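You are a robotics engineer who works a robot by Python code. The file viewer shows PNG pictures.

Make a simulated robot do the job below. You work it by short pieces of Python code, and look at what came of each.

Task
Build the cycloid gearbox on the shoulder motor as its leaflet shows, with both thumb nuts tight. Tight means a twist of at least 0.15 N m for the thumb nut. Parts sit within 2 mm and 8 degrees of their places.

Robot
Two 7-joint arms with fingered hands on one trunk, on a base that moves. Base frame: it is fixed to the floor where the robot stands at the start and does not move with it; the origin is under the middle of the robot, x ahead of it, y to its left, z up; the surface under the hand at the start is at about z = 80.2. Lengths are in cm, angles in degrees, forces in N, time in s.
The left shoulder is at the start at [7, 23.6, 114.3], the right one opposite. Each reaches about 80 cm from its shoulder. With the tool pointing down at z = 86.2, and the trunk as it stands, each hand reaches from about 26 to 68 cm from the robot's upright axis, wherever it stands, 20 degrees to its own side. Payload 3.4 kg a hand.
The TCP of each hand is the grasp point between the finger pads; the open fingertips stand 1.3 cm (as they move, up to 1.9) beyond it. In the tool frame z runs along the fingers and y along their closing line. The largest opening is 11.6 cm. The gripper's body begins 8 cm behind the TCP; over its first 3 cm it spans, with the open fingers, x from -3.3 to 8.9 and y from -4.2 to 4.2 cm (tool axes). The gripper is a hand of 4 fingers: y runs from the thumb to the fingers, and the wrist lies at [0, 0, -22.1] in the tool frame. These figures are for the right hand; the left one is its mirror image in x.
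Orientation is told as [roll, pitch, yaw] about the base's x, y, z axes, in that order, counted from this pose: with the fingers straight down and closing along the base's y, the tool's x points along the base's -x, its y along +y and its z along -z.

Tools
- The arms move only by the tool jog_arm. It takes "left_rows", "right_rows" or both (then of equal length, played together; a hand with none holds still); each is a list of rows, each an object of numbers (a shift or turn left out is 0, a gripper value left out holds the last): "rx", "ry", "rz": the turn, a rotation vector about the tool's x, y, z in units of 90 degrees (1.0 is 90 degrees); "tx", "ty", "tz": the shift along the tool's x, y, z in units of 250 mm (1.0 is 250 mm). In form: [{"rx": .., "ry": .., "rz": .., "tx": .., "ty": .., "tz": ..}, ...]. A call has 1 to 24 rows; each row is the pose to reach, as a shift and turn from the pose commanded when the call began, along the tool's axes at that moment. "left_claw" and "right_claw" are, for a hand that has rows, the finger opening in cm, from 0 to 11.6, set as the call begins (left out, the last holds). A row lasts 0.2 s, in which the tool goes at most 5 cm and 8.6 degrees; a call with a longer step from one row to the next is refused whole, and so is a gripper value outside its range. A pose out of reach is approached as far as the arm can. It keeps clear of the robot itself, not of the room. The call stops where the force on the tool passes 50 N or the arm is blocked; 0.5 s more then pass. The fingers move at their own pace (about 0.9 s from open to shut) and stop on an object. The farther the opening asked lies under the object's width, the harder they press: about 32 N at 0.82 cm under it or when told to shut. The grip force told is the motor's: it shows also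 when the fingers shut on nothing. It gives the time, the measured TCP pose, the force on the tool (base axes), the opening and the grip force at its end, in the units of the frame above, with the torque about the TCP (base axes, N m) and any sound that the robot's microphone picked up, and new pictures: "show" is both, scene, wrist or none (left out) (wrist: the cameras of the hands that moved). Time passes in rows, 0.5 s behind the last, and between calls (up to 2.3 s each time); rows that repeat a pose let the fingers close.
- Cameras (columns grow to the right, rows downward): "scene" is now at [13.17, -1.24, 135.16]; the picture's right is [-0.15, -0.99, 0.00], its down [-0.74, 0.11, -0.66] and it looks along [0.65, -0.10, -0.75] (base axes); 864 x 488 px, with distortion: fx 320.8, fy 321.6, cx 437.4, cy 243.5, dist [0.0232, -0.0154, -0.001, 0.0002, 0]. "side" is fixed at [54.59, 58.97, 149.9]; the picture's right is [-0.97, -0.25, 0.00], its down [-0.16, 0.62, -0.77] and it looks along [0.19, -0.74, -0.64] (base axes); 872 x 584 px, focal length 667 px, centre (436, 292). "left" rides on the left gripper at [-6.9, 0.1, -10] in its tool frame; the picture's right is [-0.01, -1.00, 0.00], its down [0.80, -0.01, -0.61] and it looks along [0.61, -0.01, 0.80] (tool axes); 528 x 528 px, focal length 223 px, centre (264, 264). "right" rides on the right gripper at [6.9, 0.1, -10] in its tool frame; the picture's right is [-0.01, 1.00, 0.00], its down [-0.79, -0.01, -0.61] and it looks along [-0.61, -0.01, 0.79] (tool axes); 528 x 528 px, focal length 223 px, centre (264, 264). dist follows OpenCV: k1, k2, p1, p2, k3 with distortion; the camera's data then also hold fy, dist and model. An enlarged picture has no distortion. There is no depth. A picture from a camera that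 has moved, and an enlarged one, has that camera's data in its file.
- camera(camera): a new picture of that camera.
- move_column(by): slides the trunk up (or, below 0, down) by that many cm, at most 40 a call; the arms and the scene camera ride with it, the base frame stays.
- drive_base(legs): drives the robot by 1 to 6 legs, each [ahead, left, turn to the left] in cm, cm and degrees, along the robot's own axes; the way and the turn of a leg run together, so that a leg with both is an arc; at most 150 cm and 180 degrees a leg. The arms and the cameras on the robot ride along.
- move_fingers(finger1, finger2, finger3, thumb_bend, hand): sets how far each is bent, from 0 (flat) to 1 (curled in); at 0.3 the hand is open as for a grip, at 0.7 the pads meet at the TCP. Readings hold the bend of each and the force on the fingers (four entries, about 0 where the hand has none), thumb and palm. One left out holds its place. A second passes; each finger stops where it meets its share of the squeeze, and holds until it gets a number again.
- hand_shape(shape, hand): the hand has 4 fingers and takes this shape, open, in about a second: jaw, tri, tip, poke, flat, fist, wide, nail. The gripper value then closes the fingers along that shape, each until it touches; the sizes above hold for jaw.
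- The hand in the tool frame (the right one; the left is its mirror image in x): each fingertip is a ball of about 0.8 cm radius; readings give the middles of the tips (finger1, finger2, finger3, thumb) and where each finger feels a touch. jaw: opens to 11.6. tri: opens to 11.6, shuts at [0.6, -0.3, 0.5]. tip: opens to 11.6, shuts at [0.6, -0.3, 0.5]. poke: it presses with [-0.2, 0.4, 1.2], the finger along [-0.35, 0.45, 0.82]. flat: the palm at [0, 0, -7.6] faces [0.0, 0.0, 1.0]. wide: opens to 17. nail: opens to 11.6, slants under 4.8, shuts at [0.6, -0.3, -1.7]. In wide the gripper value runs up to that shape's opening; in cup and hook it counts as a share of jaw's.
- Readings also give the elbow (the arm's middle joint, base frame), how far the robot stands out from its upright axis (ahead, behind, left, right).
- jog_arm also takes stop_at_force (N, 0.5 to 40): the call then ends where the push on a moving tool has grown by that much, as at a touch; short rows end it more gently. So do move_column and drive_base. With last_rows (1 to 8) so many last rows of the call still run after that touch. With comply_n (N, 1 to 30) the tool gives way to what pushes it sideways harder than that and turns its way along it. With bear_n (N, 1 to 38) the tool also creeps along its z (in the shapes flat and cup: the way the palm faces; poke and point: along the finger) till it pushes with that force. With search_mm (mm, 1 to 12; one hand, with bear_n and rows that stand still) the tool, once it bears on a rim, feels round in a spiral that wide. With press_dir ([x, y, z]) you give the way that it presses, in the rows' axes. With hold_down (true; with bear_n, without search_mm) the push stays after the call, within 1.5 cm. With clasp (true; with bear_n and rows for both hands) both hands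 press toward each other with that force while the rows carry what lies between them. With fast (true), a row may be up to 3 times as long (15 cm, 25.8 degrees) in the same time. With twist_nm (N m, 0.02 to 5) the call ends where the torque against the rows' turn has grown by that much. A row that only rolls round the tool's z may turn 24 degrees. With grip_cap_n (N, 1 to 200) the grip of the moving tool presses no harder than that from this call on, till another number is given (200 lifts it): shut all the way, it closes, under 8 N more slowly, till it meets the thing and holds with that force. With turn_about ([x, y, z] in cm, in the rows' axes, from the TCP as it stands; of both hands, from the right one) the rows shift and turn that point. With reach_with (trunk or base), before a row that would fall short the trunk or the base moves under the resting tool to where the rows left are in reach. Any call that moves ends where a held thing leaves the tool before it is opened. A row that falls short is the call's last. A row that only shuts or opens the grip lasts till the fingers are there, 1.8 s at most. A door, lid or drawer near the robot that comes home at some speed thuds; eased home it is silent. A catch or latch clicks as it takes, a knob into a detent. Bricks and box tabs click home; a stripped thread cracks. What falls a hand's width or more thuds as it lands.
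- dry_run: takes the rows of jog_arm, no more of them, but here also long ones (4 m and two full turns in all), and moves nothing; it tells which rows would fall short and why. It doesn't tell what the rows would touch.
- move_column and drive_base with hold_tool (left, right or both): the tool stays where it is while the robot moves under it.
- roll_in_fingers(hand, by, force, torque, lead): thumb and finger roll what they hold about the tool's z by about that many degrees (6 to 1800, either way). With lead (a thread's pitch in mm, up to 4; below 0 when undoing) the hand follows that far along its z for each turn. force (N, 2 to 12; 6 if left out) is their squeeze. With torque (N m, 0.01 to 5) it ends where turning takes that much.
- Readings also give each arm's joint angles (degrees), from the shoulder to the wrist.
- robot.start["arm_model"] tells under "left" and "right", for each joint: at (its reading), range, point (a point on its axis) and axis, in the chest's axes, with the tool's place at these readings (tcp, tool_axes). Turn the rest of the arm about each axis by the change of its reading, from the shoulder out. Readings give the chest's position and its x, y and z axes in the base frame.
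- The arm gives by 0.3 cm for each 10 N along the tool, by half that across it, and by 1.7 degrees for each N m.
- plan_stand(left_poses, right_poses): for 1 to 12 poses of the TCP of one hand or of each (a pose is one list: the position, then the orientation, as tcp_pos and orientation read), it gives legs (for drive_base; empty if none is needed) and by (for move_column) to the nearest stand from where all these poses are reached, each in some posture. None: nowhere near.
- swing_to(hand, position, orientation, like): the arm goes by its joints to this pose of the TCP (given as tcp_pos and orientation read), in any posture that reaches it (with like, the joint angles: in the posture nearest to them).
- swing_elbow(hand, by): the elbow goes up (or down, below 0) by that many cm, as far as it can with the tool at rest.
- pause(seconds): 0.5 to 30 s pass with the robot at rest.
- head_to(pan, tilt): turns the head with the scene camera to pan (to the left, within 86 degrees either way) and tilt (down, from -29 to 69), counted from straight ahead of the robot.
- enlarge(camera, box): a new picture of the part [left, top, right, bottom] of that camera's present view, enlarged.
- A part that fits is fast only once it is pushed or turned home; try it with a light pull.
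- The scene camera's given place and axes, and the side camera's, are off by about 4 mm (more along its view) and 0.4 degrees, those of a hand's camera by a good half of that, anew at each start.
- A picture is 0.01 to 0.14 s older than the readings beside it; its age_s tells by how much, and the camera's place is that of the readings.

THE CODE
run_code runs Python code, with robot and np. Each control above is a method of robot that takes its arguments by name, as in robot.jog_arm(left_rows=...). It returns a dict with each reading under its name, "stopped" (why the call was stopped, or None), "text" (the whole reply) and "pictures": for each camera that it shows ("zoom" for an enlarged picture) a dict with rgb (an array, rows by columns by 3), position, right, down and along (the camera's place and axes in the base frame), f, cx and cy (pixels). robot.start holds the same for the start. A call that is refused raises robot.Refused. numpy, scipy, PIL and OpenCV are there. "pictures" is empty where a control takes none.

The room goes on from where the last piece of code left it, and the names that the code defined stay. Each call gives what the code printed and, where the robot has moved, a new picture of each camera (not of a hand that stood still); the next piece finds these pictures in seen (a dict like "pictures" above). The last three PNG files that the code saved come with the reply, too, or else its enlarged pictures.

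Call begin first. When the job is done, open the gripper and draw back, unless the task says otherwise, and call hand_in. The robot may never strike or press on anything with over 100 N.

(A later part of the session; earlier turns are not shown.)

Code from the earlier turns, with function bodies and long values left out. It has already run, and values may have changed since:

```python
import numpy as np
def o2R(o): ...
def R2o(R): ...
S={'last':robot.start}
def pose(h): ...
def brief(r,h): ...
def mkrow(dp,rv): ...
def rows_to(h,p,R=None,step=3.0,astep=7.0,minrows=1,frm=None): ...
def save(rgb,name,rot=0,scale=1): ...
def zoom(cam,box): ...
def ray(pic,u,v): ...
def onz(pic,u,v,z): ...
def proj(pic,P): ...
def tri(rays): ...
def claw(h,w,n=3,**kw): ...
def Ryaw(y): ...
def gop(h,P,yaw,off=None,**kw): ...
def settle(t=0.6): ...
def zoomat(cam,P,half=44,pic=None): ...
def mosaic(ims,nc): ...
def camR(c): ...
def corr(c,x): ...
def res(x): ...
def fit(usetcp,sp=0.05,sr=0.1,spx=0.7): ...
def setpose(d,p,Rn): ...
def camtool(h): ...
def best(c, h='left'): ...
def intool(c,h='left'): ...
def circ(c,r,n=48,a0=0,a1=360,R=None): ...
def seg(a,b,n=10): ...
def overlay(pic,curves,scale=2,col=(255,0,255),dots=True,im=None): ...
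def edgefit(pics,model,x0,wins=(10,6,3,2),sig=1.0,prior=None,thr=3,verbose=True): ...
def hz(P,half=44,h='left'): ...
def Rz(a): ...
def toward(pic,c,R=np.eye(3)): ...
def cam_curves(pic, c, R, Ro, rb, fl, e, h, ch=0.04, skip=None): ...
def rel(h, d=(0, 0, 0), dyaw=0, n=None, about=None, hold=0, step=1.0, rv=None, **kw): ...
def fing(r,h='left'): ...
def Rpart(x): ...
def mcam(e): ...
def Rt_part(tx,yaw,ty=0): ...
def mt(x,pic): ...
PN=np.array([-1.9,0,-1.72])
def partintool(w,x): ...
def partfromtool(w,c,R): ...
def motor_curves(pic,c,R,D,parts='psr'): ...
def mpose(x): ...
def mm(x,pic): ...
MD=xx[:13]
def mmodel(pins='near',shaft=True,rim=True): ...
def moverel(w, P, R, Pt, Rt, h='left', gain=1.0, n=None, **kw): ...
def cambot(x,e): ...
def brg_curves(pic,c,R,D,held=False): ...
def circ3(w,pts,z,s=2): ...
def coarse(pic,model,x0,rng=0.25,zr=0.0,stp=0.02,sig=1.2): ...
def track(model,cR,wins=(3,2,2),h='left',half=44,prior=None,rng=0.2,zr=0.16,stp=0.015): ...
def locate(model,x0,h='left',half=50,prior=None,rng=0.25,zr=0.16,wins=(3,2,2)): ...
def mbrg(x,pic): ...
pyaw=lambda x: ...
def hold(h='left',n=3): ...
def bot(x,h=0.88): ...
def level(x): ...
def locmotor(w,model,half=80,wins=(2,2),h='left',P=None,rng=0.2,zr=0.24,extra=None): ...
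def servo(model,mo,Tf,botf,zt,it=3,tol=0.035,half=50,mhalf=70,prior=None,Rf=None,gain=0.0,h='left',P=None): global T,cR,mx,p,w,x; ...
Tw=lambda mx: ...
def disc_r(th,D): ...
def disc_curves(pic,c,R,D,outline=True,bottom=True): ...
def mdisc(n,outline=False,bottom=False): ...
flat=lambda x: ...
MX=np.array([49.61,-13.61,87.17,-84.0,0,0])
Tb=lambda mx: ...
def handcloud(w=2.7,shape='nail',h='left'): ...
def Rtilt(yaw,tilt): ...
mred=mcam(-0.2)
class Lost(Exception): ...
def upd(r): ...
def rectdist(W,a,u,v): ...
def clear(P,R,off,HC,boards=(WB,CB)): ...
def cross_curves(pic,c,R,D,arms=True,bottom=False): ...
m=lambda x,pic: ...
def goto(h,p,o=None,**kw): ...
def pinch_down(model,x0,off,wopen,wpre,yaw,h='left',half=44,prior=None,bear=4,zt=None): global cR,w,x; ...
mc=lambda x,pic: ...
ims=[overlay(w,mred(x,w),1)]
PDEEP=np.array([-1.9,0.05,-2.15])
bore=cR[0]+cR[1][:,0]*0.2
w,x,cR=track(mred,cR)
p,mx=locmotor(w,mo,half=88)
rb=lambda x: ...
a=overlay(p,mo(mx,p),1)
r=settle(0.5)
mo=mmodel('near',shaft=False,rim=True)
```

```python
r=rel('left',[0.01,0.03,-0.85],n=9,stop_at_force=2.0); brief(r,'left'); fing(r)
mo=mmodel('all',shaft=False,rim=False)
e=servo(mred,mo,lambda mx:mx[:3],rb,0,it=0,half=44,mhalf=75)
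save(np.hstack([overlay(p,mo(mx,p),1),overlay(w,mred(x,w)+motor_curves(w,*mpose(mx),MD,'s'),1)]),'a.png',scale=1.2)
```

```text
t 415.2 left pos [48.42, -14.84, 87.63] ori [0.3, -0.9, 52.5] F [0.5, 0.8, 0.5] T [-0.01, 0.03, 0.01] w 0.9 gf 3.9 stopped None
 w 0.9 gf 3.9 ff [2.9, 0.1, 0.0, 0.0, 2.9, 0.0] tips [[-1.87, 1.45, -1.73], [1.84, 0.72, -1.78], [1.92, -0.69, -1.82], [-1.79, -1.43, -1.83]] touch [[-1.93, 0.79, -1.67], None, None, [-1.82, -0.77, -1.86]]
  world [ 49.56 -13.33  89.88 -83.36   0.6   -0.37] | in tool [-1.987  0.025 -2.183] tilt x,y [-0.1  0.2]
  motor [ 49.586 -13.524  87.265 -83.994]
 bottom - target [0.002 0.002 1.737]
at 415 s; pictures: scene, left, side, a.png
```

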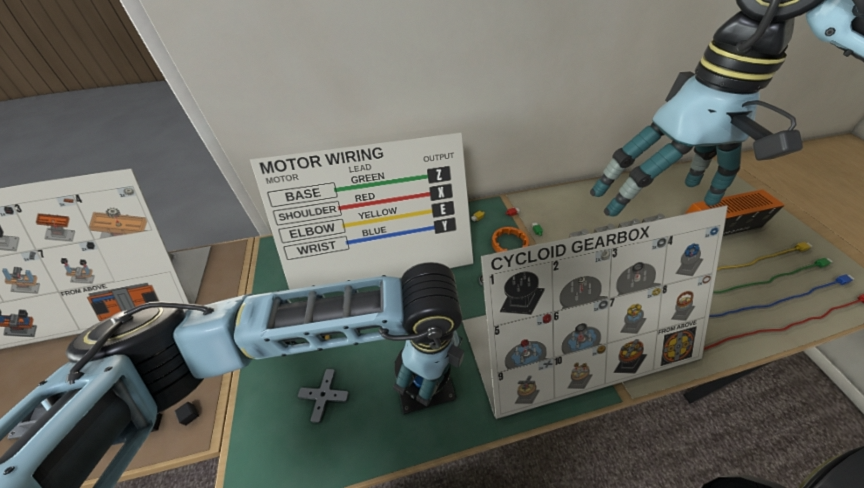

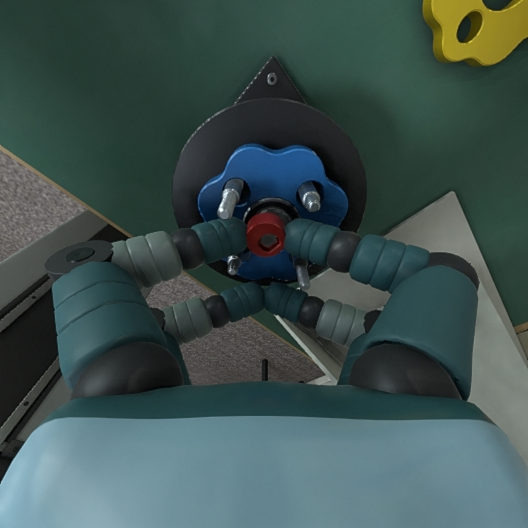

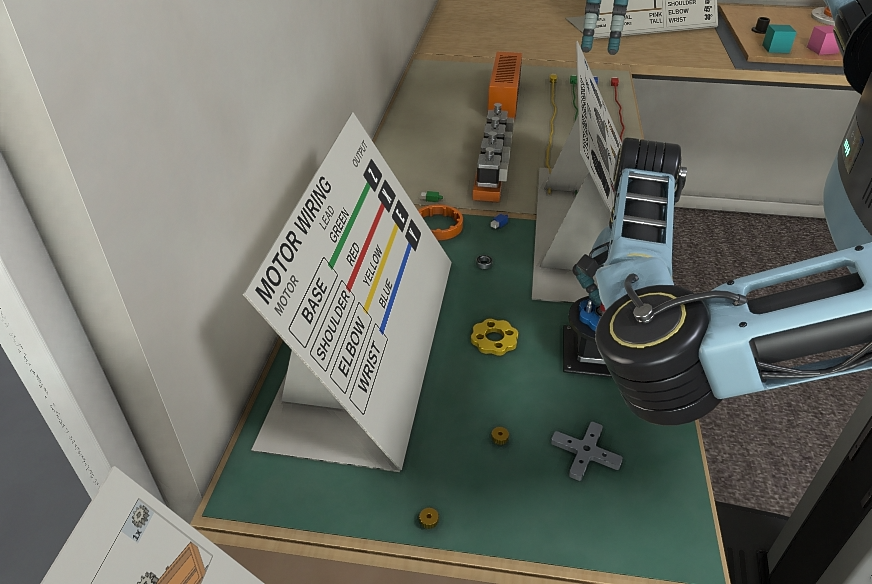

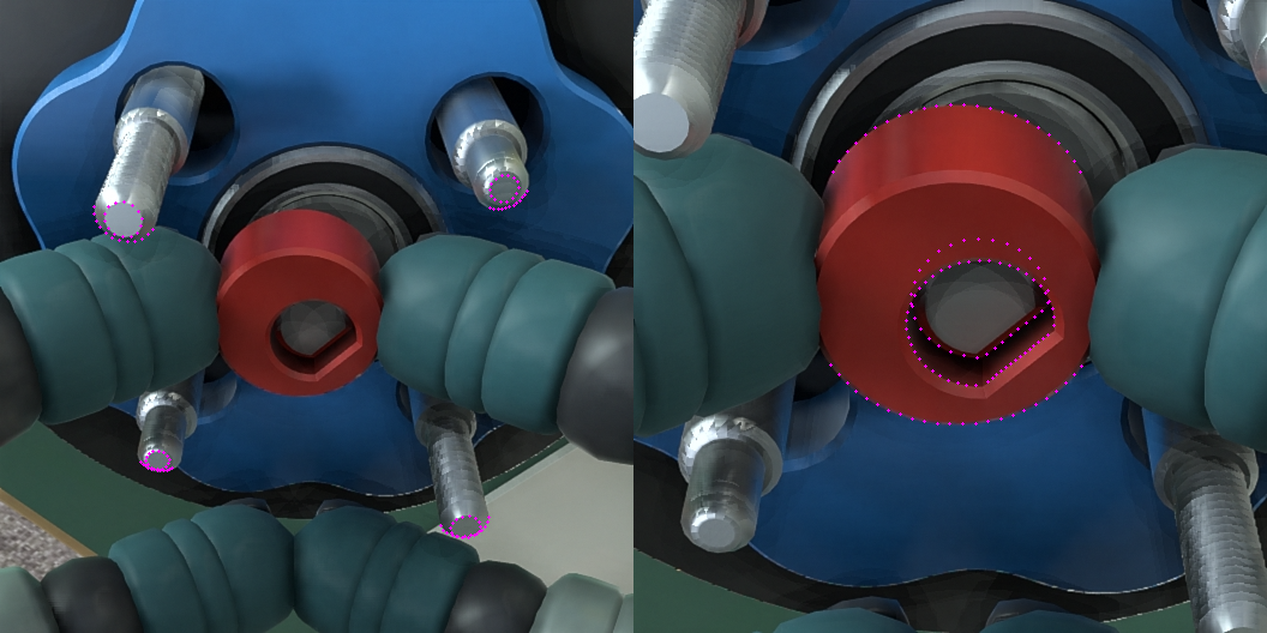

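```python
r=rel('left',[0,0,-0.35],n=4,stop_at_force=2.0); brief(r,'left')
r=claw('left',2.6,n=4); r=settle(0.5); a=hz(MX[:3]+[0,0,1.8])
r=rel('left',[0,0,4.5],step=1.0,stop_at_force=5); r=claw('left',4.5); r=settle(); brief(r,'left')
Tr=lambda mx: mx[:3]+Rz(mx[3])@[-0.2,0,0.88]
def mred2(x,pic):
    cv=mred(x,pic); c=np.array(x[:3]); R=Rpart(x); az=toward(pic,c,R)
    return [circ(c-R[:,2]*0.04,0.85,30,az+60,az+130,R),circ(c-R[:,2]*0.04,0.85,30,az-130,az-60,R),circ(c,0.80,30,az-70,az+70,R),cv[1]]
w,x,cR=locate(mred2,np.r_[Tr(MX)+[0,0,0.88],-84,0,0],half=44,prior=lambda x:[x[3]+84,x[4]*5,x[5]*5],zr=0.4)
mo=mmodel('all',shaft=True,rim=False); p,mx=locmotor(w,mo,half=60); print('bottom - target',(bot(x)-Tr(mx)).round(3))
save(np.hstack([a['rgb'],overlay(w,mred2(x,w),1)]),'a.png',scale=1.3)
```

```text
t 417.0 left pos [48.45, -14.93, 87.33] ori [0.3, -0.8, 52.3] F [-0.1, 0.0, 0.1] T [0.0, -0.01, 0.0] w 0.9 gf 2.8 stopped None
t 423.2 left pos [48.48, -14.79, 91.77] ori [0.3, -0.9, 52.4] F [-0.2, -0.4, 0.5] T [-0.02, 0.01, 0.02] w 4.42 gf 0.0 stopped None
  world [ 49.62 -13.41  89.01 -84.     0.11   0.01] | in tool [-1.797 -0.033  2.777]
  motor [ 49.639 -13.593  87.141 -84.001]
bottom - target [ 0.004 -0.01   0.105]
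at 423 s; pictures: scene, left, side, a.png
```

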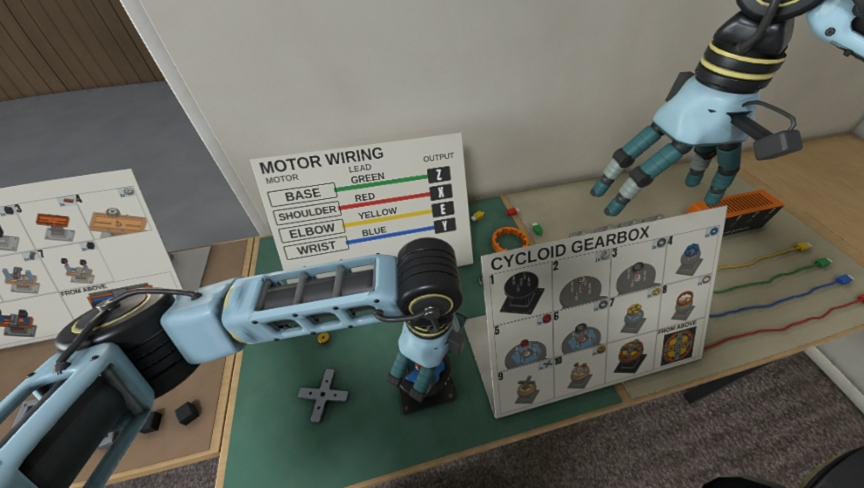

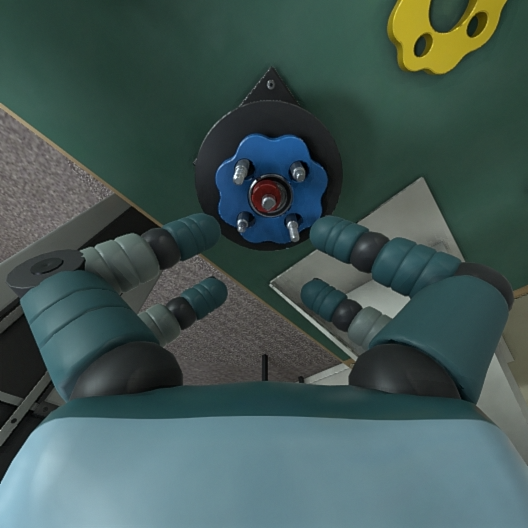

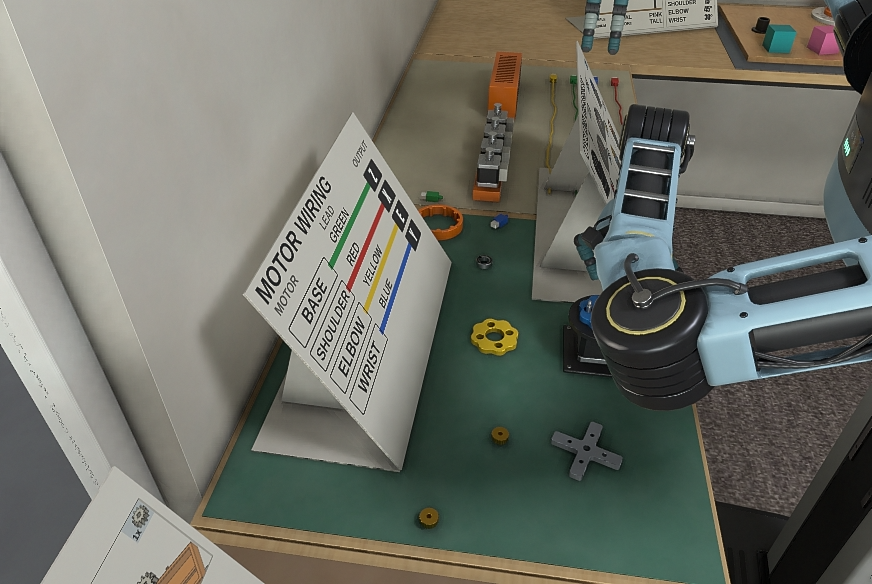

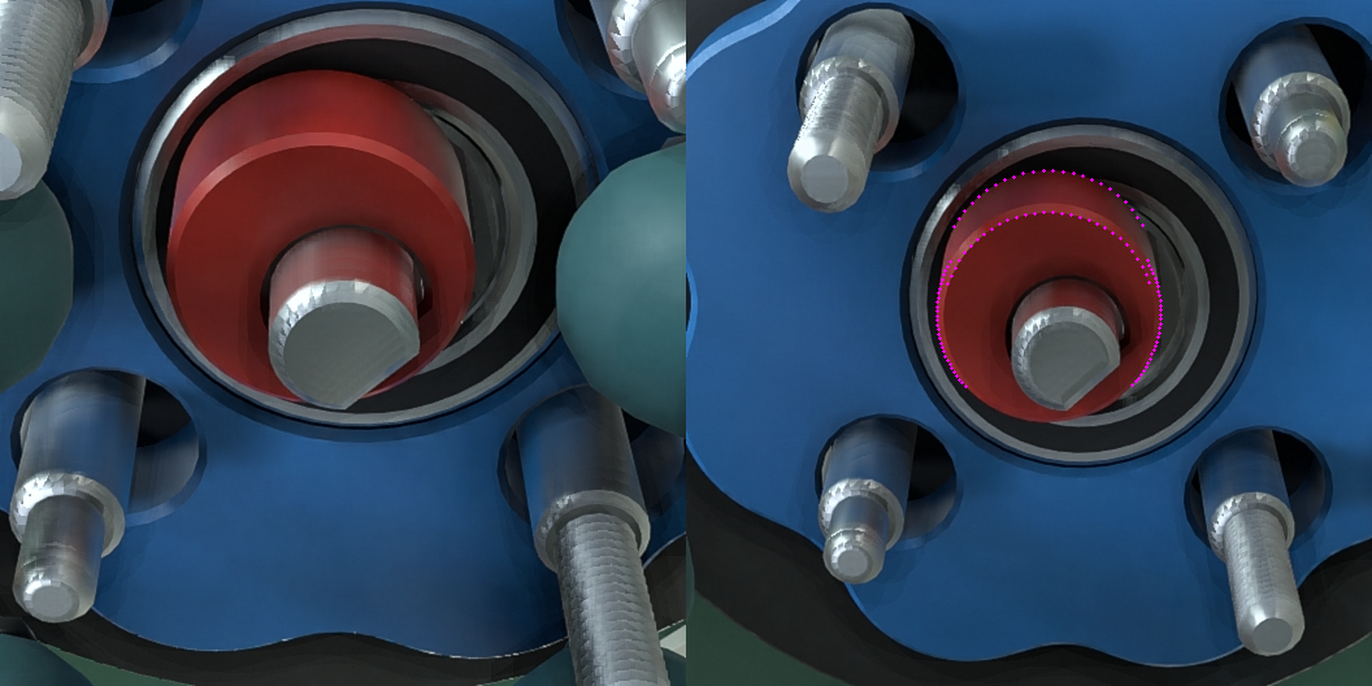

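```python
r=rel('left',[0,0,4],step=1.5); r=settle(0.5)
r=gop('left',[54,5,114],0,off=PN); r=settle(); print(r['left_joint angles'],r['left_elbow'])
r=upd(robot.head_to(pan=-80,tilt=62)); save(r['pictures']['scene']['rgb'],'a.png')
r=upd(robot.head_to(pan=-8.7,tilt=48.6))
wr=hz([76,-36,81],100); save(wr['rgb'],'b.png',scale=1.5)
```

```text
t 427.2 left pos [52.08, 5.16, 112.32] ori [0.2, -0.4, -0.3] F [-0.2, 0.2, -0.4] T [0.0, -0.01, 0.01] w 4.42 gf 0.1 stopped None
[99.7, 53.2, -75.1, 122.2, -73.1, 105.8, -18.2] [40.15, 31.64, 125.41]
at 431 s; pictures: scene, left, side, a.png, b.png
```

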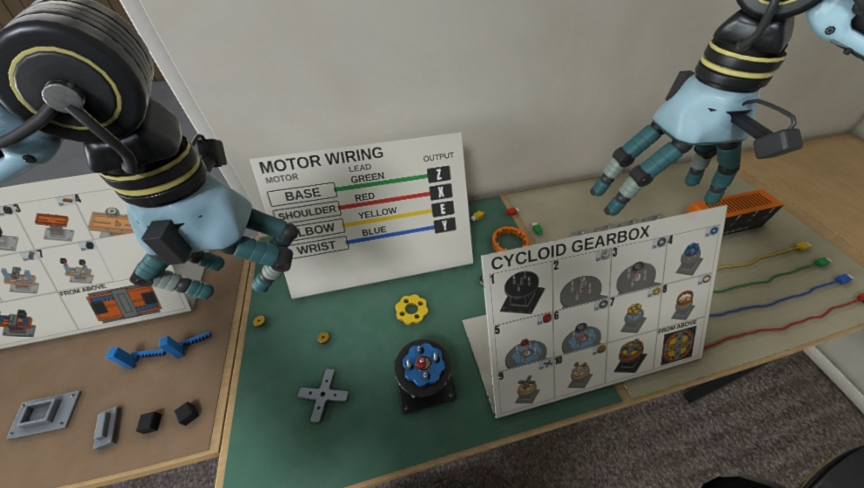

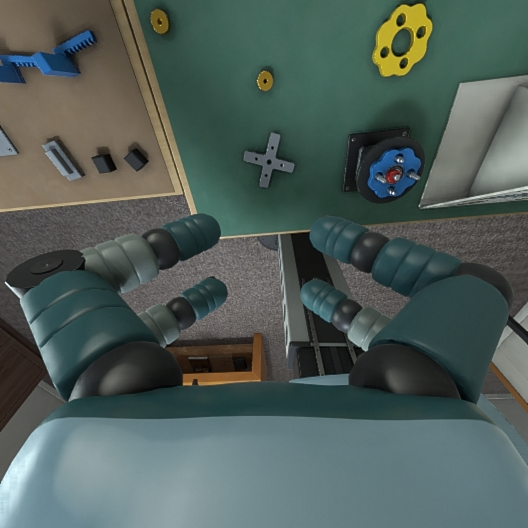

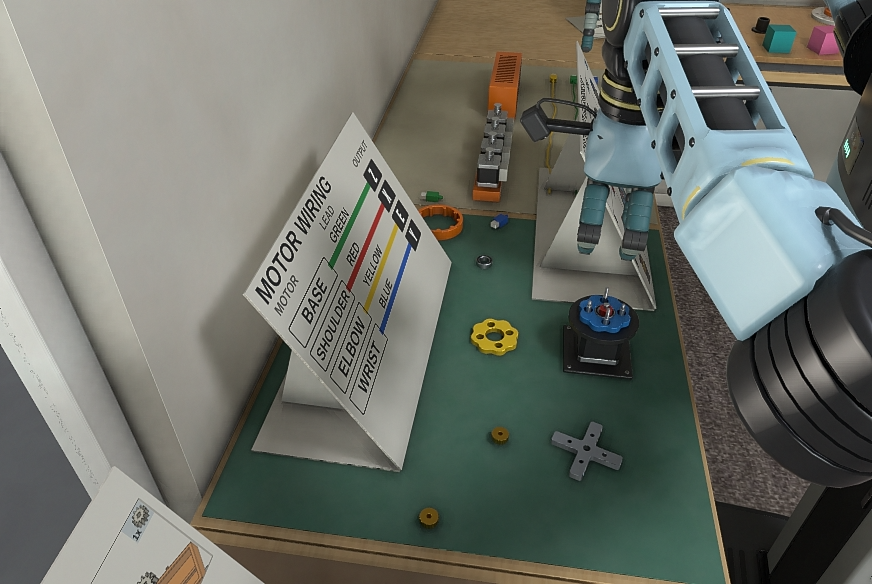

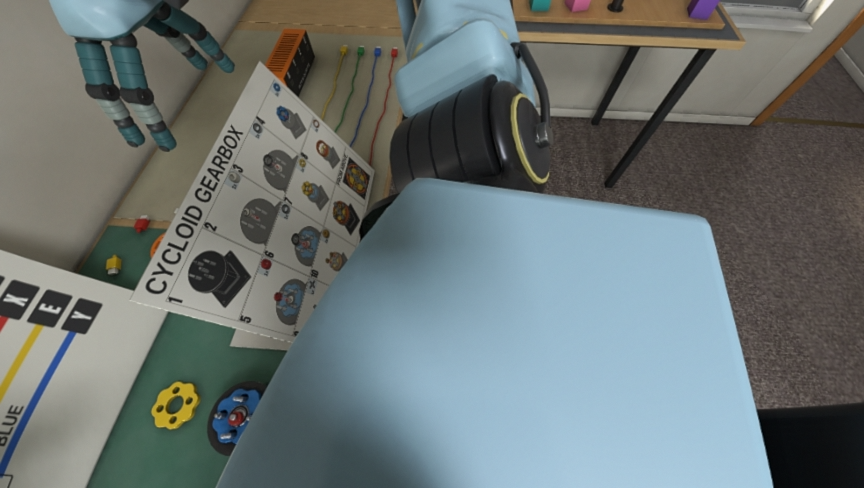

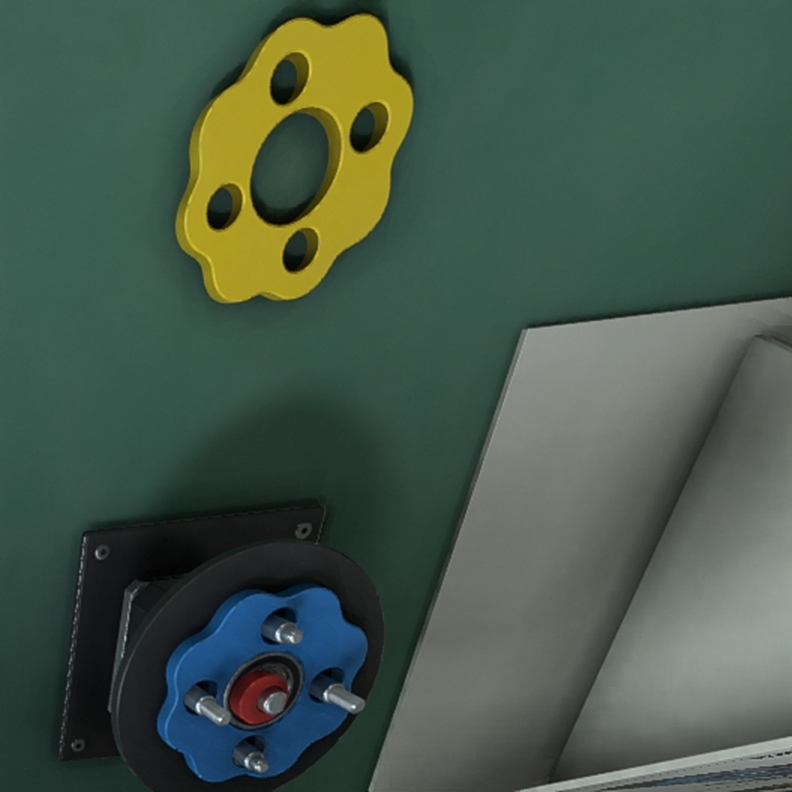

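```python
r=upd(robot.drive_base(legs=[[0,-10,0],[10,0,0],[0,0,-30]])); print(r['stopped'],r['robot x, y, heading']); r=settle()
brief(r,'left'); print(r['left_elbow'],r['chest position'])
```

```text
None [25.14, -22.25, -30.5]
t 435.7 left pos [65.79, -25.88, 112.31] ori [0.2, -0.4, -30.7] F [0.4, 0.3, -0.2] T [0.02, 0.03, -0.02] w 4.42 gf 0.1 stopped None
[69.04, 3.2, 125.72] [25.26, -22.02, 121.64]
at 436 s; pictures: scene, right, left, side
```

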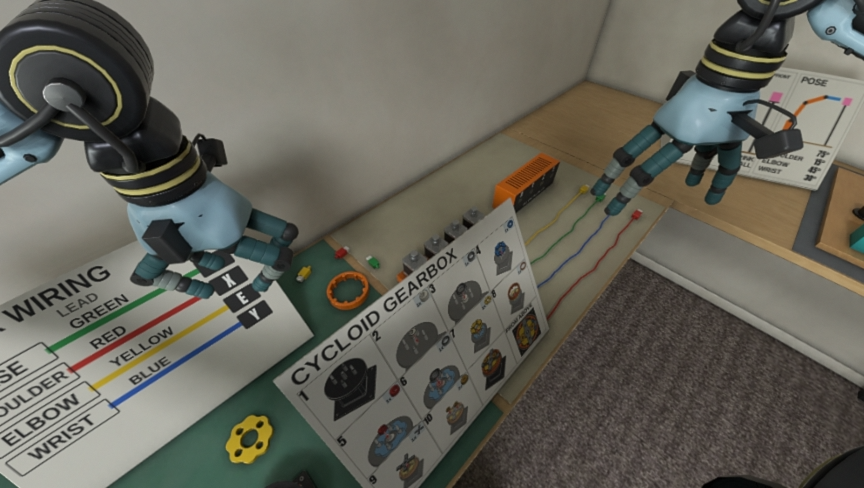

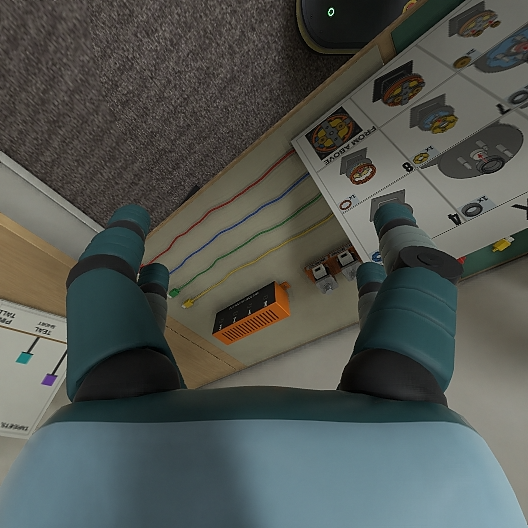

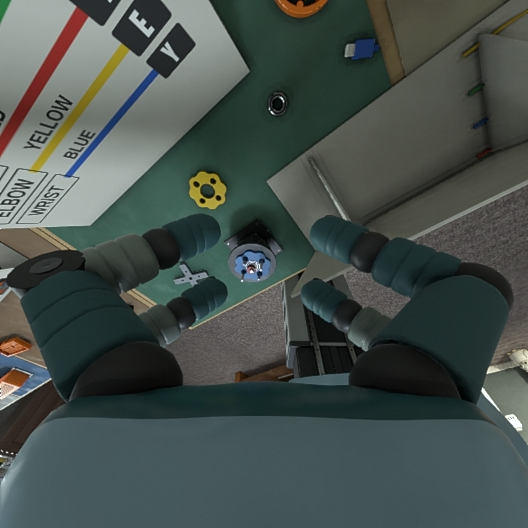

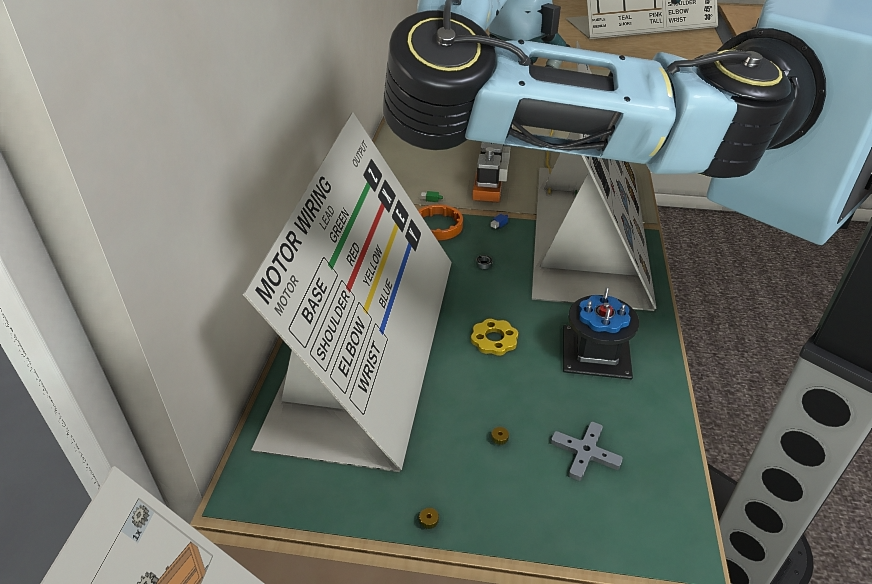

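```python
lf=hz([70,-30,81],264)
BB=onz(lf,278,103,81.08); print(BB,'sign corner',onz(lf,250,70,80.4),'leaflet base',onz(lf,267,182,80.4))
HN=handcloud(3.7)
for yaw in range(-180,180,30):
    print(yaw,[ (min(c[0] for c in clear([BB[0],BB[1],81.1+dz],Ryaw(yaw),PN,HN))) for dz in (0,5,10,15,20,25)])
```

```text
[ 69.77196627 -30.25545447  81.08      ] sign corner [ 75.10486342 -28.61522458  80.4       ] leaflet base [ 60.29180073 -22.95176803  80.4       ]
-180 [np.float64(0.72), np.float64(3.21), np.float64(5.7), np.float64(5.18), np.float64(5.82), np.float64(8.94)]
-150 [np.float64(0.68), np.float64(2.91), np.float64(5.34), np.float64(5.66), np.float64(6.26), np.float64(8.72)]
-120 [np.float64(-0.54), np.float64(0.85), np.float64(2.94), np.float64(5.31), np.float64(6.32), np.float64(5.72)]
-90 [np.float64(-0.84), np.float64(0.54), np.float64(3.03), np.float64(5.52), np.float64(5.09), np.float64(4.37)]
-60 [np.float64(-1.07), np.float64(1.42), np.float64(3.91), np.float64(6.41), np.float64(4.29), np.float64(3.5)]
-30 [np.float64(1.12), np.float64(3.61), np.float64(6.1), np.float64(6.13), np.float64(5.16), np.float64(4.44)]
0 [np.float64(2.49), np.float64(4.95), np.float64(6.29), np.float64(5.5), np.float64(5.79), np.float64(7.37)]
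30 [np.float64(2.85), np.float64(5.34), np.float64(6.44), np.float64(5.68), np.float64(5.95), np.float64(5.33)]
60 [np.float64(2.73), np.float64(4.47), np.float64(6.19), np.float64(6.58), np.float64(4.38), np.float64(3.6)]
90 [np.float64(-0.21), np.float64(1.06), np.float64(3.44), np.float64(5.9), np.float64(4.77), np.float64(4.02)]
120 [np.float64(-1.07), np.float64(0.15), np.float64(2.58), np.float64(5.05), np.float64(5.66), np.float64(5.0)]
150 [np.float64(-0.94), np.float64(0.93), np.float64(3.42), np.float64(5.91), np.float64(6.78), np.float64(7.45)]
at 436 s; pictures: 707_zoom.png
```

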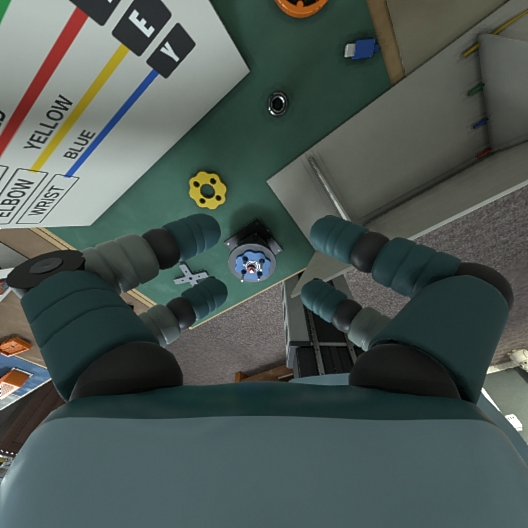

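```python
r=gop('left',[BB[0],BB[1],113],20,off=PN,astep=8); r=claw('left',3.9); r=settle(0.5)
r=gop('left',[BB[0]-0.5,BB[1],98],20,off=PN,step=2,stop_at_force=5); r=settle(0.5); print(r['left_elbow'],r['left_joint angles'])
if not S['last']['stopped']:
    r=gop('left',[BB[0],BB[1],85],20,off=PN,step=2,stop_at_force=5); r=settle(); print(r['left_elbow'],r['left_joint angles'])
w,x,cR=locate(mbrg,np.r_[BB,0,0,0],prior=lambda x:[x[3],x[4]*5,x[5]*5],rng=0.6,zr=0.16)
overlay(w,mbrg(x,w),1).save('a.png')
```

```text
t 437.8 left pos [67.93, -31.04, 111.3] ori [-0.1, 0.0, 19.9] F [0.9, -0.2, -0.3] T [-0.01, -0.01, 0.0] w 4.42 gf 0.1 stopped None
t 446.0 left pos [67.43, -30.77, 96.32] ori [0.0, 0.1, 19.9] F [-0.2, 1.1, 0.4] T [0.0, 0.0, -0.02] w 3.9 gf 0.0 stopped None
[69.96, -0.14, 120.3] [85.7, 46.4, -91.4, 116.5, -94.7, 87.2, 30.6]
t 452.2 left pos [68.23, -31.11, 82.99] ori [0.0, 0.1, 19.8] F [0.1, 0.4, -0.6] T [-0.02, 0.01, -0.03] w 3.9 gf 0.1 stopped None
[69.75, -1.97, 115.41] [73.3, 41.6, -100.5, 105.5, -108.6, 72.9, 28.3]
  world [ 69.66 -30.22  81.01   0.    -0.06   0.17] | in tool [-1.652  0.322  2.036]
at 453 s; pictures: scene, left, side, a.png
```

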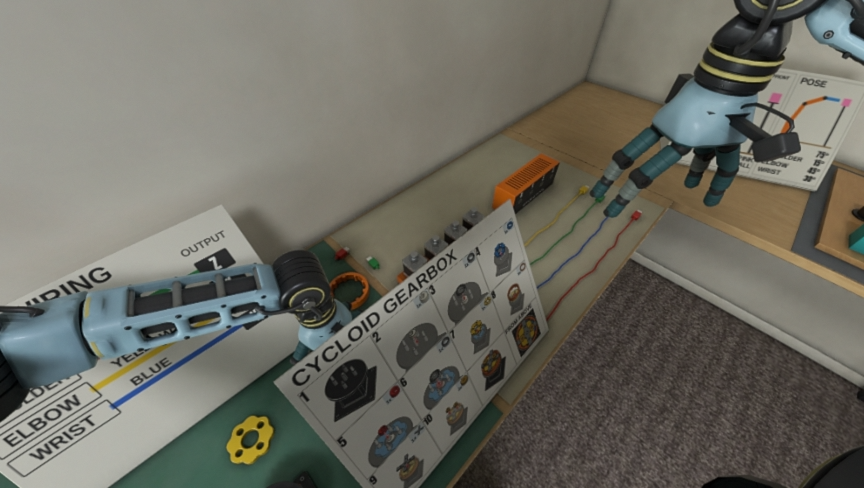

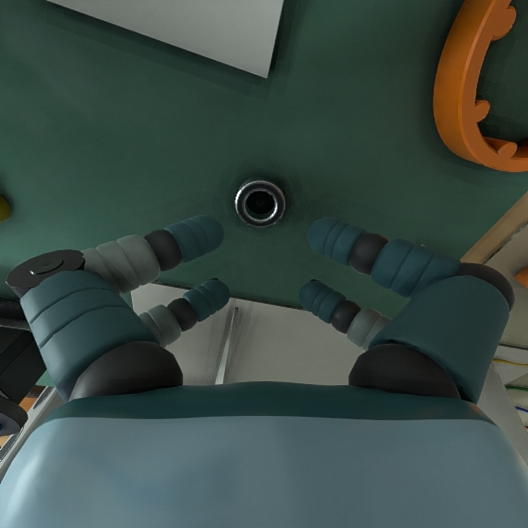

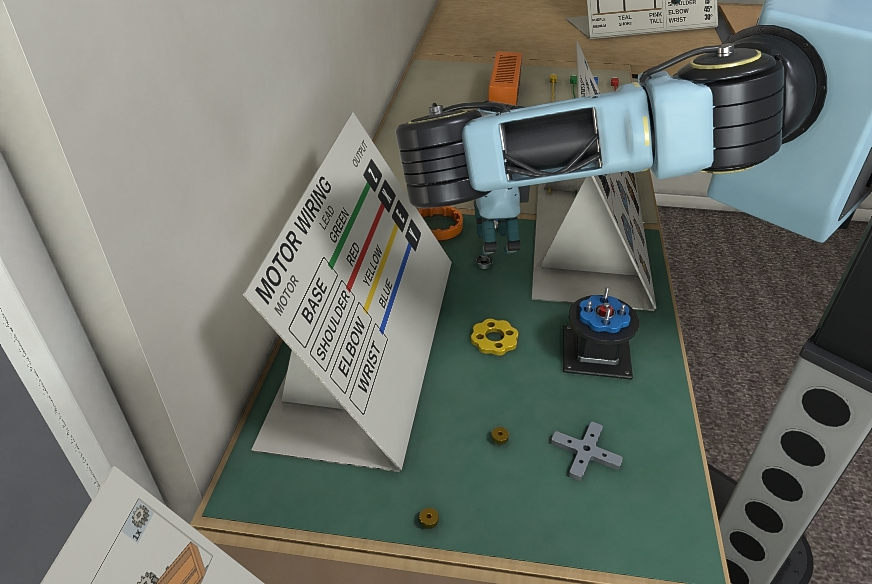

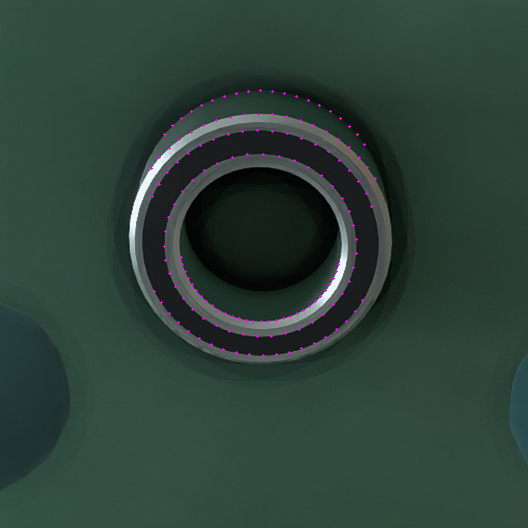

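```python
PB=np.array([-1.9,0.05,-1.72]); fb=lambda x:[x[3],x[4]*5,x[5]*5]
pinch_down(mbrg,x,PB,3.7,3.3,20,half=50,prior=fb)
ims=[]
r=claw('left',0,n=8,grip_cap_n=3,bear_n=4); fing(r)
w,x,cR=track(mbrg,cR,prior=pyaw,half=50); ims.append(overlay(w,mbrg(x,w),1))
for dz in (0.5,0.6):
    r=rel('left',[0,0,dz],n=3); fing(r)
    w,x,cR=track(mbrg,cR,prior=pyaw,half=50); ims.append(overlay(w,mbrg(x,w),1))
save(mosaic(ims,3),'a.png')
```

```text
t 455.6 left pos [67.87, -30.72, 80.83] ori [0.1, 0.1, 20.4] F [0.0, -0.1, 0.3] T [0.02, 0.02, -0.01] w 3.84 gf 0.0 stopped None
  world [ 69.72 -30.14  80.97   0.    -0.05   0.06] | in tool [-1.967 -0.001 -0.196]
  world [ 69.66 -30.26  81.11   0.04  -0.03   0.01] | in tool [-1.808  0.004 -1.278]
t 462.7 left pos [67.81, -30.89, 79.34] ori [0.0, 0.0, 20.4] F [0.0, 0.9, 4.6] T [-0.05, -0.06, -0.04] w 3.21 gf 0.1 stopped None
 w 3.21 gf 0.1 ff [0.0, 1.1, 0.8, 0.1, 2.4, 0.0] tips [[-1.9, 2.34, -1.79], [1.85, 2.34, -1.7], [1.92, -2.38, -1.66], [-1.84, -2.34, -1.76]] touch [None, [1.86, 2.34, -0.79], [1.77, -2.37, -0.77], [-2.4, -2.35, -0.76]]
  world [ 69.67 -30.27  81.07   0.04  -0.06   0.06] | in tool [-1.987 -0.007 -1.714]
 w 1.68 gf 2.8 ff [2.7, 0.0, 0.1, 0.1, 3.2, 0.1] tips [[-1.91, 2.06, -1.88], [1.89, 0.68, -1.82], [1.88, -0.72, -1.77], [-1.82, -1.94, -1.78]] touch [[-1.89, 1.63, -1.43], None, None, [-1.52, -1.65, -1.23]]
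  world [ 69.65 -30.12  81.07   1.4   -0.13   0.04] | in tool [-1.938  0.082 -1.753] tilt x,y [-0.1  0.1]
 w 1.72 gf 3.1 ff [1.8, 0.0, 0.0, 0.1, 1.8, 0.1] tips [[-1.91, 2.06, -1.88], [1.89, 0.68, -1.82], [1.88, -0.72, -1.77], [-1.82, -1.94, -1.78]] touch [[-1.95, 1.41, -1.78], None, None, [-1.79, -1.33, -1.68]]
  world [ 69.56 -30.1   81.41   1.4   -1.32  -0.2 ] | in tool [-1.939  0.079 -1.756] tilt x,y [-0.1  1.4]
 w 1.72 gf 3.1 ff [1.9, 0.0, 0.1, 0.0, 1.9, 0.0] tips [[-1.91, 2.06, -1.88], [1.89, 0.68, -1.82], [1.88, -0.72, -1.77], [-1.82, -1.94, -1.78]] touch [[-1.87, 1.37, -1.67], None, None, [-1.78, -1.23, -1.68]]
  world [ 69.59 -30.15  82.07   0.65  -1.3   -0.32] | in tool [-1.938  0.079 -1.755] tilt x,y [-0.1  1.4]
at 466 s; pictures: scene, left, side, a.png
```

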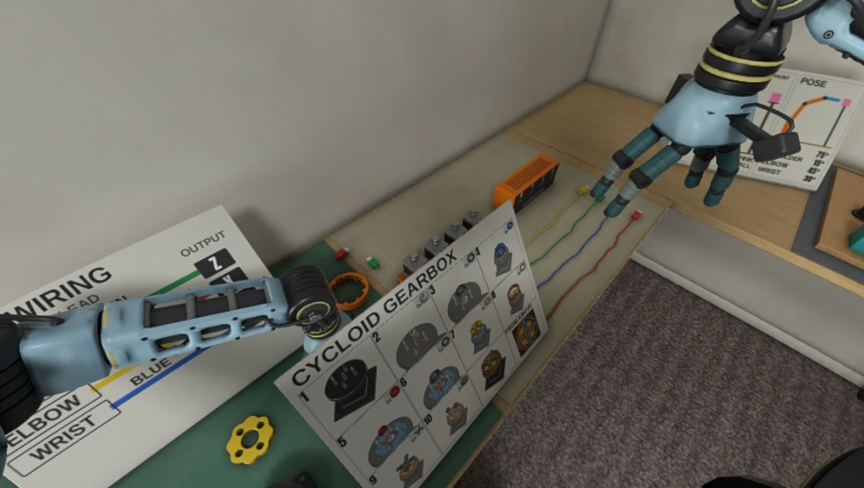

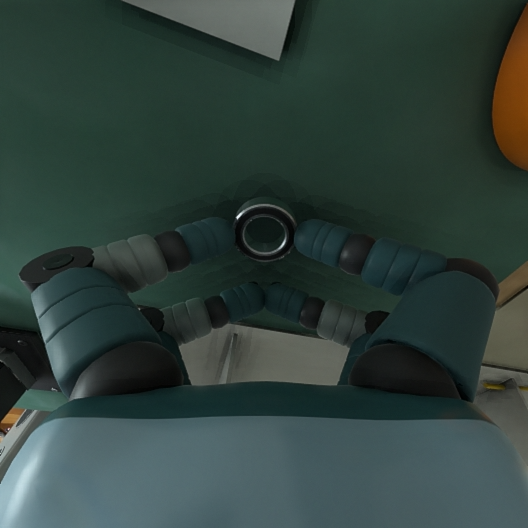

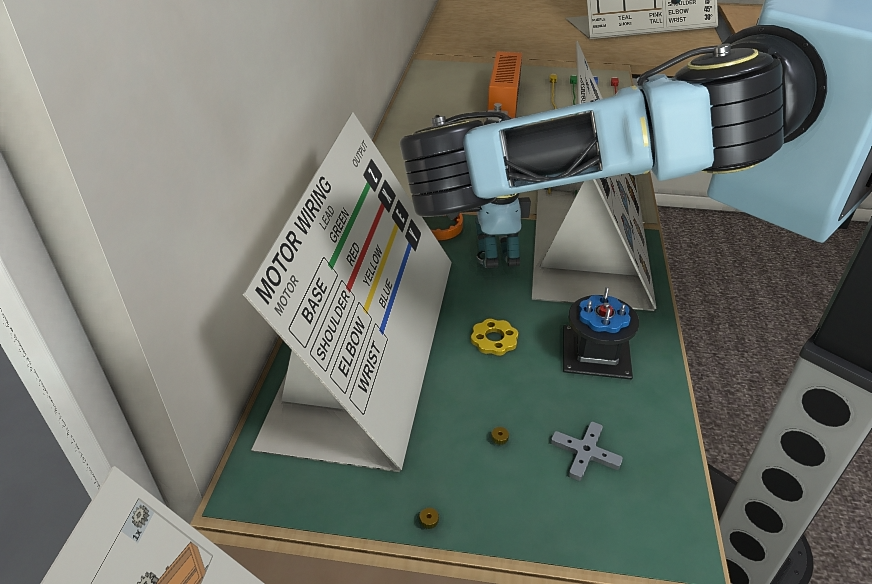

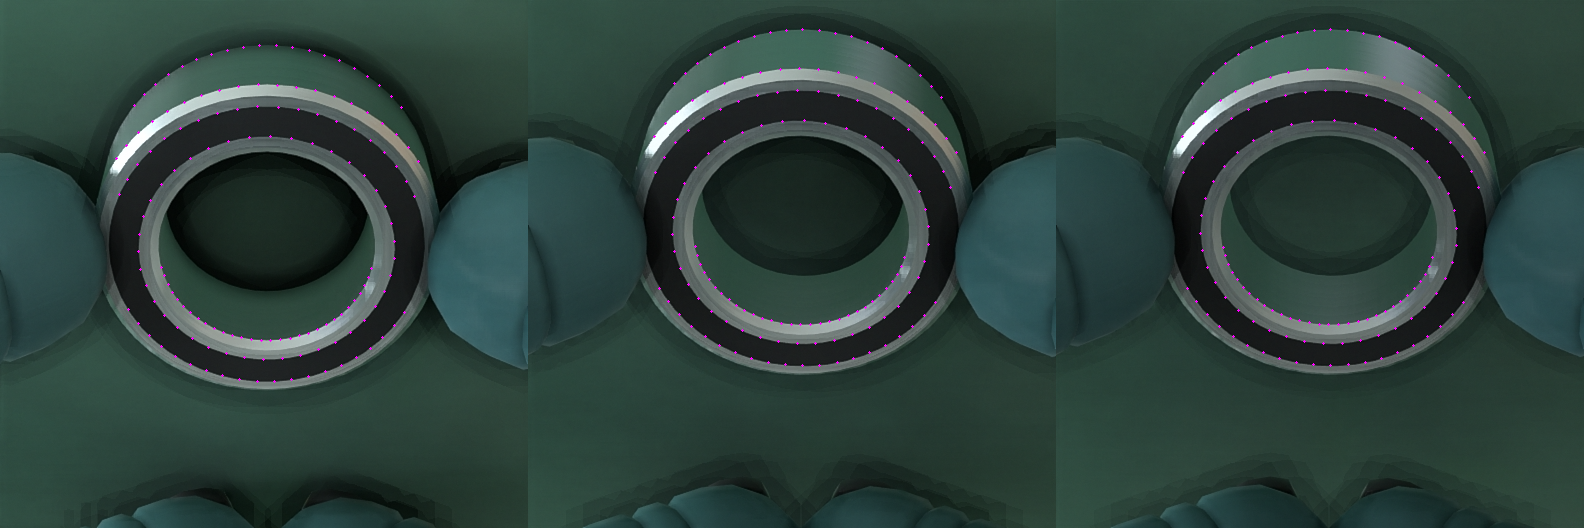

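```python
r=rel('left',[-1,1,0.9],step=0.5); r=settle(0.5)
print(robot.dry_run(left_rows=rows_to('left',np.array([64.3,11.5,83])-Ryaw(20)@cR[0],Ryaw(20),step=5))['text'])
r=gop('left',[66,-8,83],20,off=cR[0],step=1.2,stop_at_force=5); r=settle(0.5); print(r['left_elbow'])
w,x,cR=track(mbrg,cR,prior=pyaw,half=50)
r=gop('left',[64.3,11.5,83],20,off=cR[0],step=1.2,stop_at_force=5); r=settle(0.5); print(r['left_elbow'],r['left_joint angles'])
w,x,cR=track(mbrg,cR,prior=pyaw,half=50)
r=rel('left',[0,0,81.5-x[2]],step=0.5); r=rel('left',[0,0,-0.8],n=8,stop_at_force=1.5); brief(r,'left')
w,x,cR=track(mbrg,cR,prior=pyaw,half=50)
r=claw('left',3.9,n=3); r=rel('left',[0,0,3]); r=settle()
w,x,cR=locate(mbrg,x,prior=fb); BB=x.copy()
overlay(w,mbrg(x,w),1).save('a.png')
```

```text
every row is in reach
left fingertips at the last pose, as now bent (base frame): [[63.6, 13.3, 83.1], [60.5, 10.7, 83.1], [61.0, 9.4, 83.1], [64.9, 9.4, 83.1]]
t 477.6 left pos [64.26, -8.67, 81.4] ori [0.3, -0.4, 19.8] F [0.2, 0.7, -0.6] T [0.02, -0.01, -0.01] w 1.58 gf 3.2 stopped None
[59.66, 16.49, 119.35]
  world [66.05 -8.01 83.08 -1.77 -0.41  0.07] | in tool [-1.94   0.091 -1.632] tilt x,y [-0.6  0.6]
Traceback (most recent call last):
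  File "code13", line 9, in gop
    return goto(h,np.array(P)-R@off,R,**kw)
  File "code68", line 4, in goto
    r=_goto(h,p,o,**kw)
  File "code2", line 31, in goto
    r=upd(robot.jog_arm(**{h+'_rows':rows[:24]},**kw))
  File "code58", line 5, in upd
    if r.get('stopped') and 'left the tool' in r['stopped']: raise Lost(r['stopped'])
                                                             ^^^^^^^^^^^^^^^^^^^^^^^^
Lost: stopped in row 7 (left hand): the held thing left the tool; the commanded pose is now the measured one
at 481 s; pictures: scene, left, side, 750_zoom.png
```

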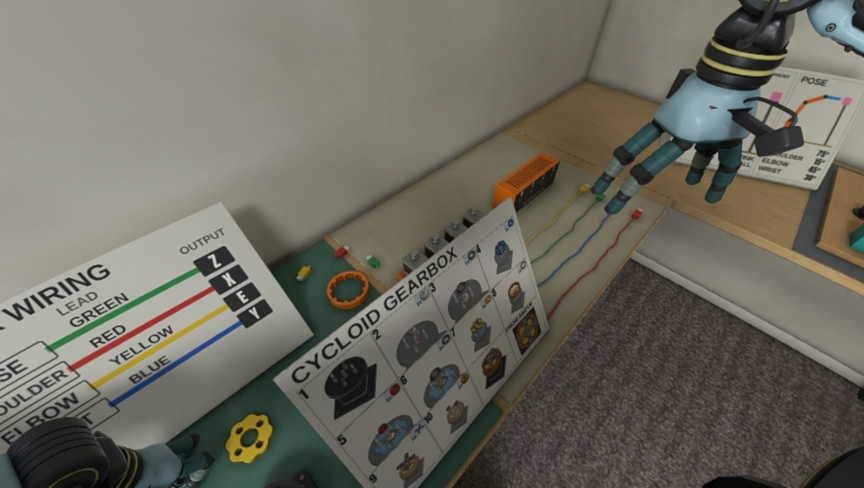

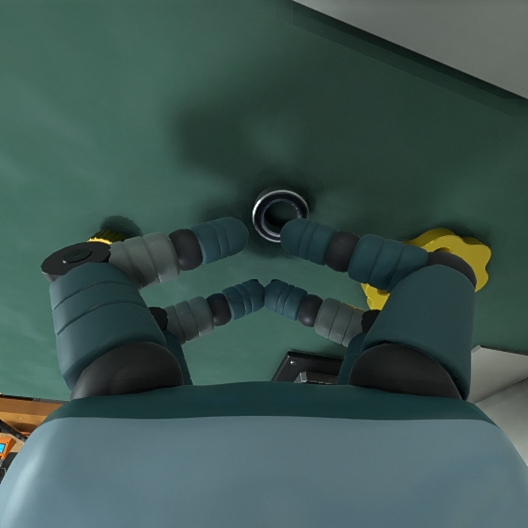

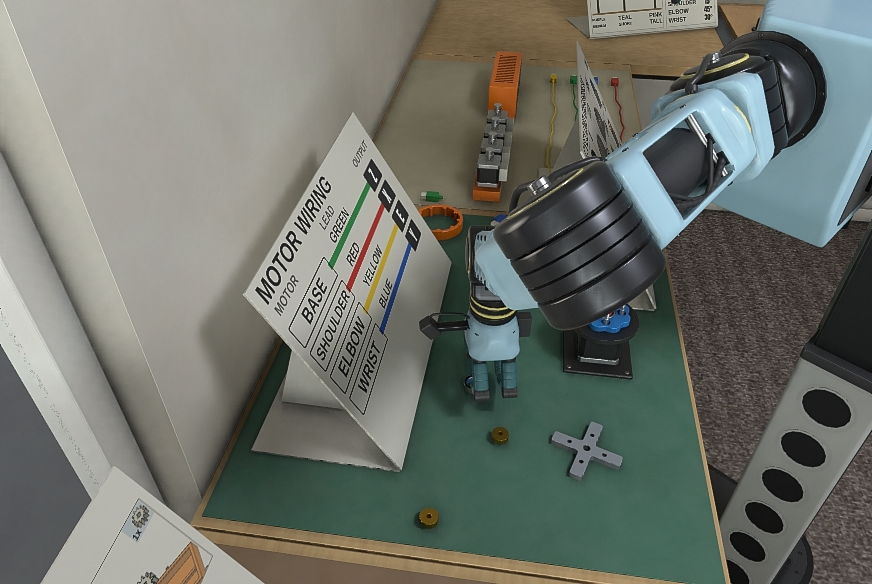

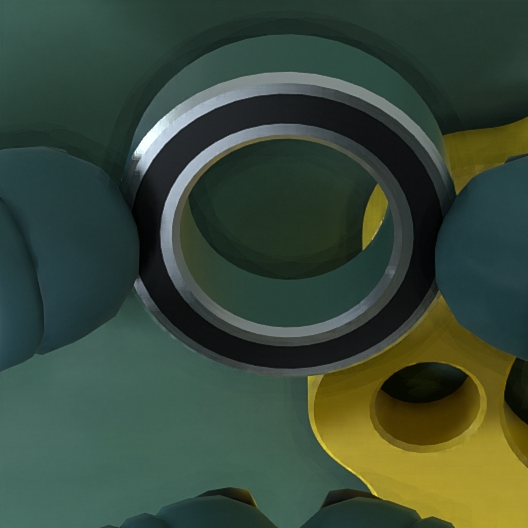

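```python
r=rel('left',[0,0,2]); r=claw('left',4.5); r=settle()
lf=hz([65,-3,81],264); print([l for l in S['last']['text'].split('\n') if 'sound' in l])
w=hz([65.4,-3,81],60); save(w['rgb'],'a.png')
r=rel('left',[0,0,14],step=2); r=settle(0.5)
r=upd(robot.drive_base(legs=[[0,0,30.4],[-10,0,0],[0,10,0]])); print(r['stopped'],r['robot x, y, heading']); r=settle(); brief(r,'left')
wB=w
```

```text
[]
None [15.18, -11.65, -0.5]
t 490.9 left pos [39.09, 24.29, 88.16] ori [0.2, -0.2, 49.7] F [-0.7, 0.3, 0.8] T [0.04, -0.01, 0.0] w 4.54 gf 0.0 stopped None
at 491 s; pictures: scene, right, left, side, a.png
```

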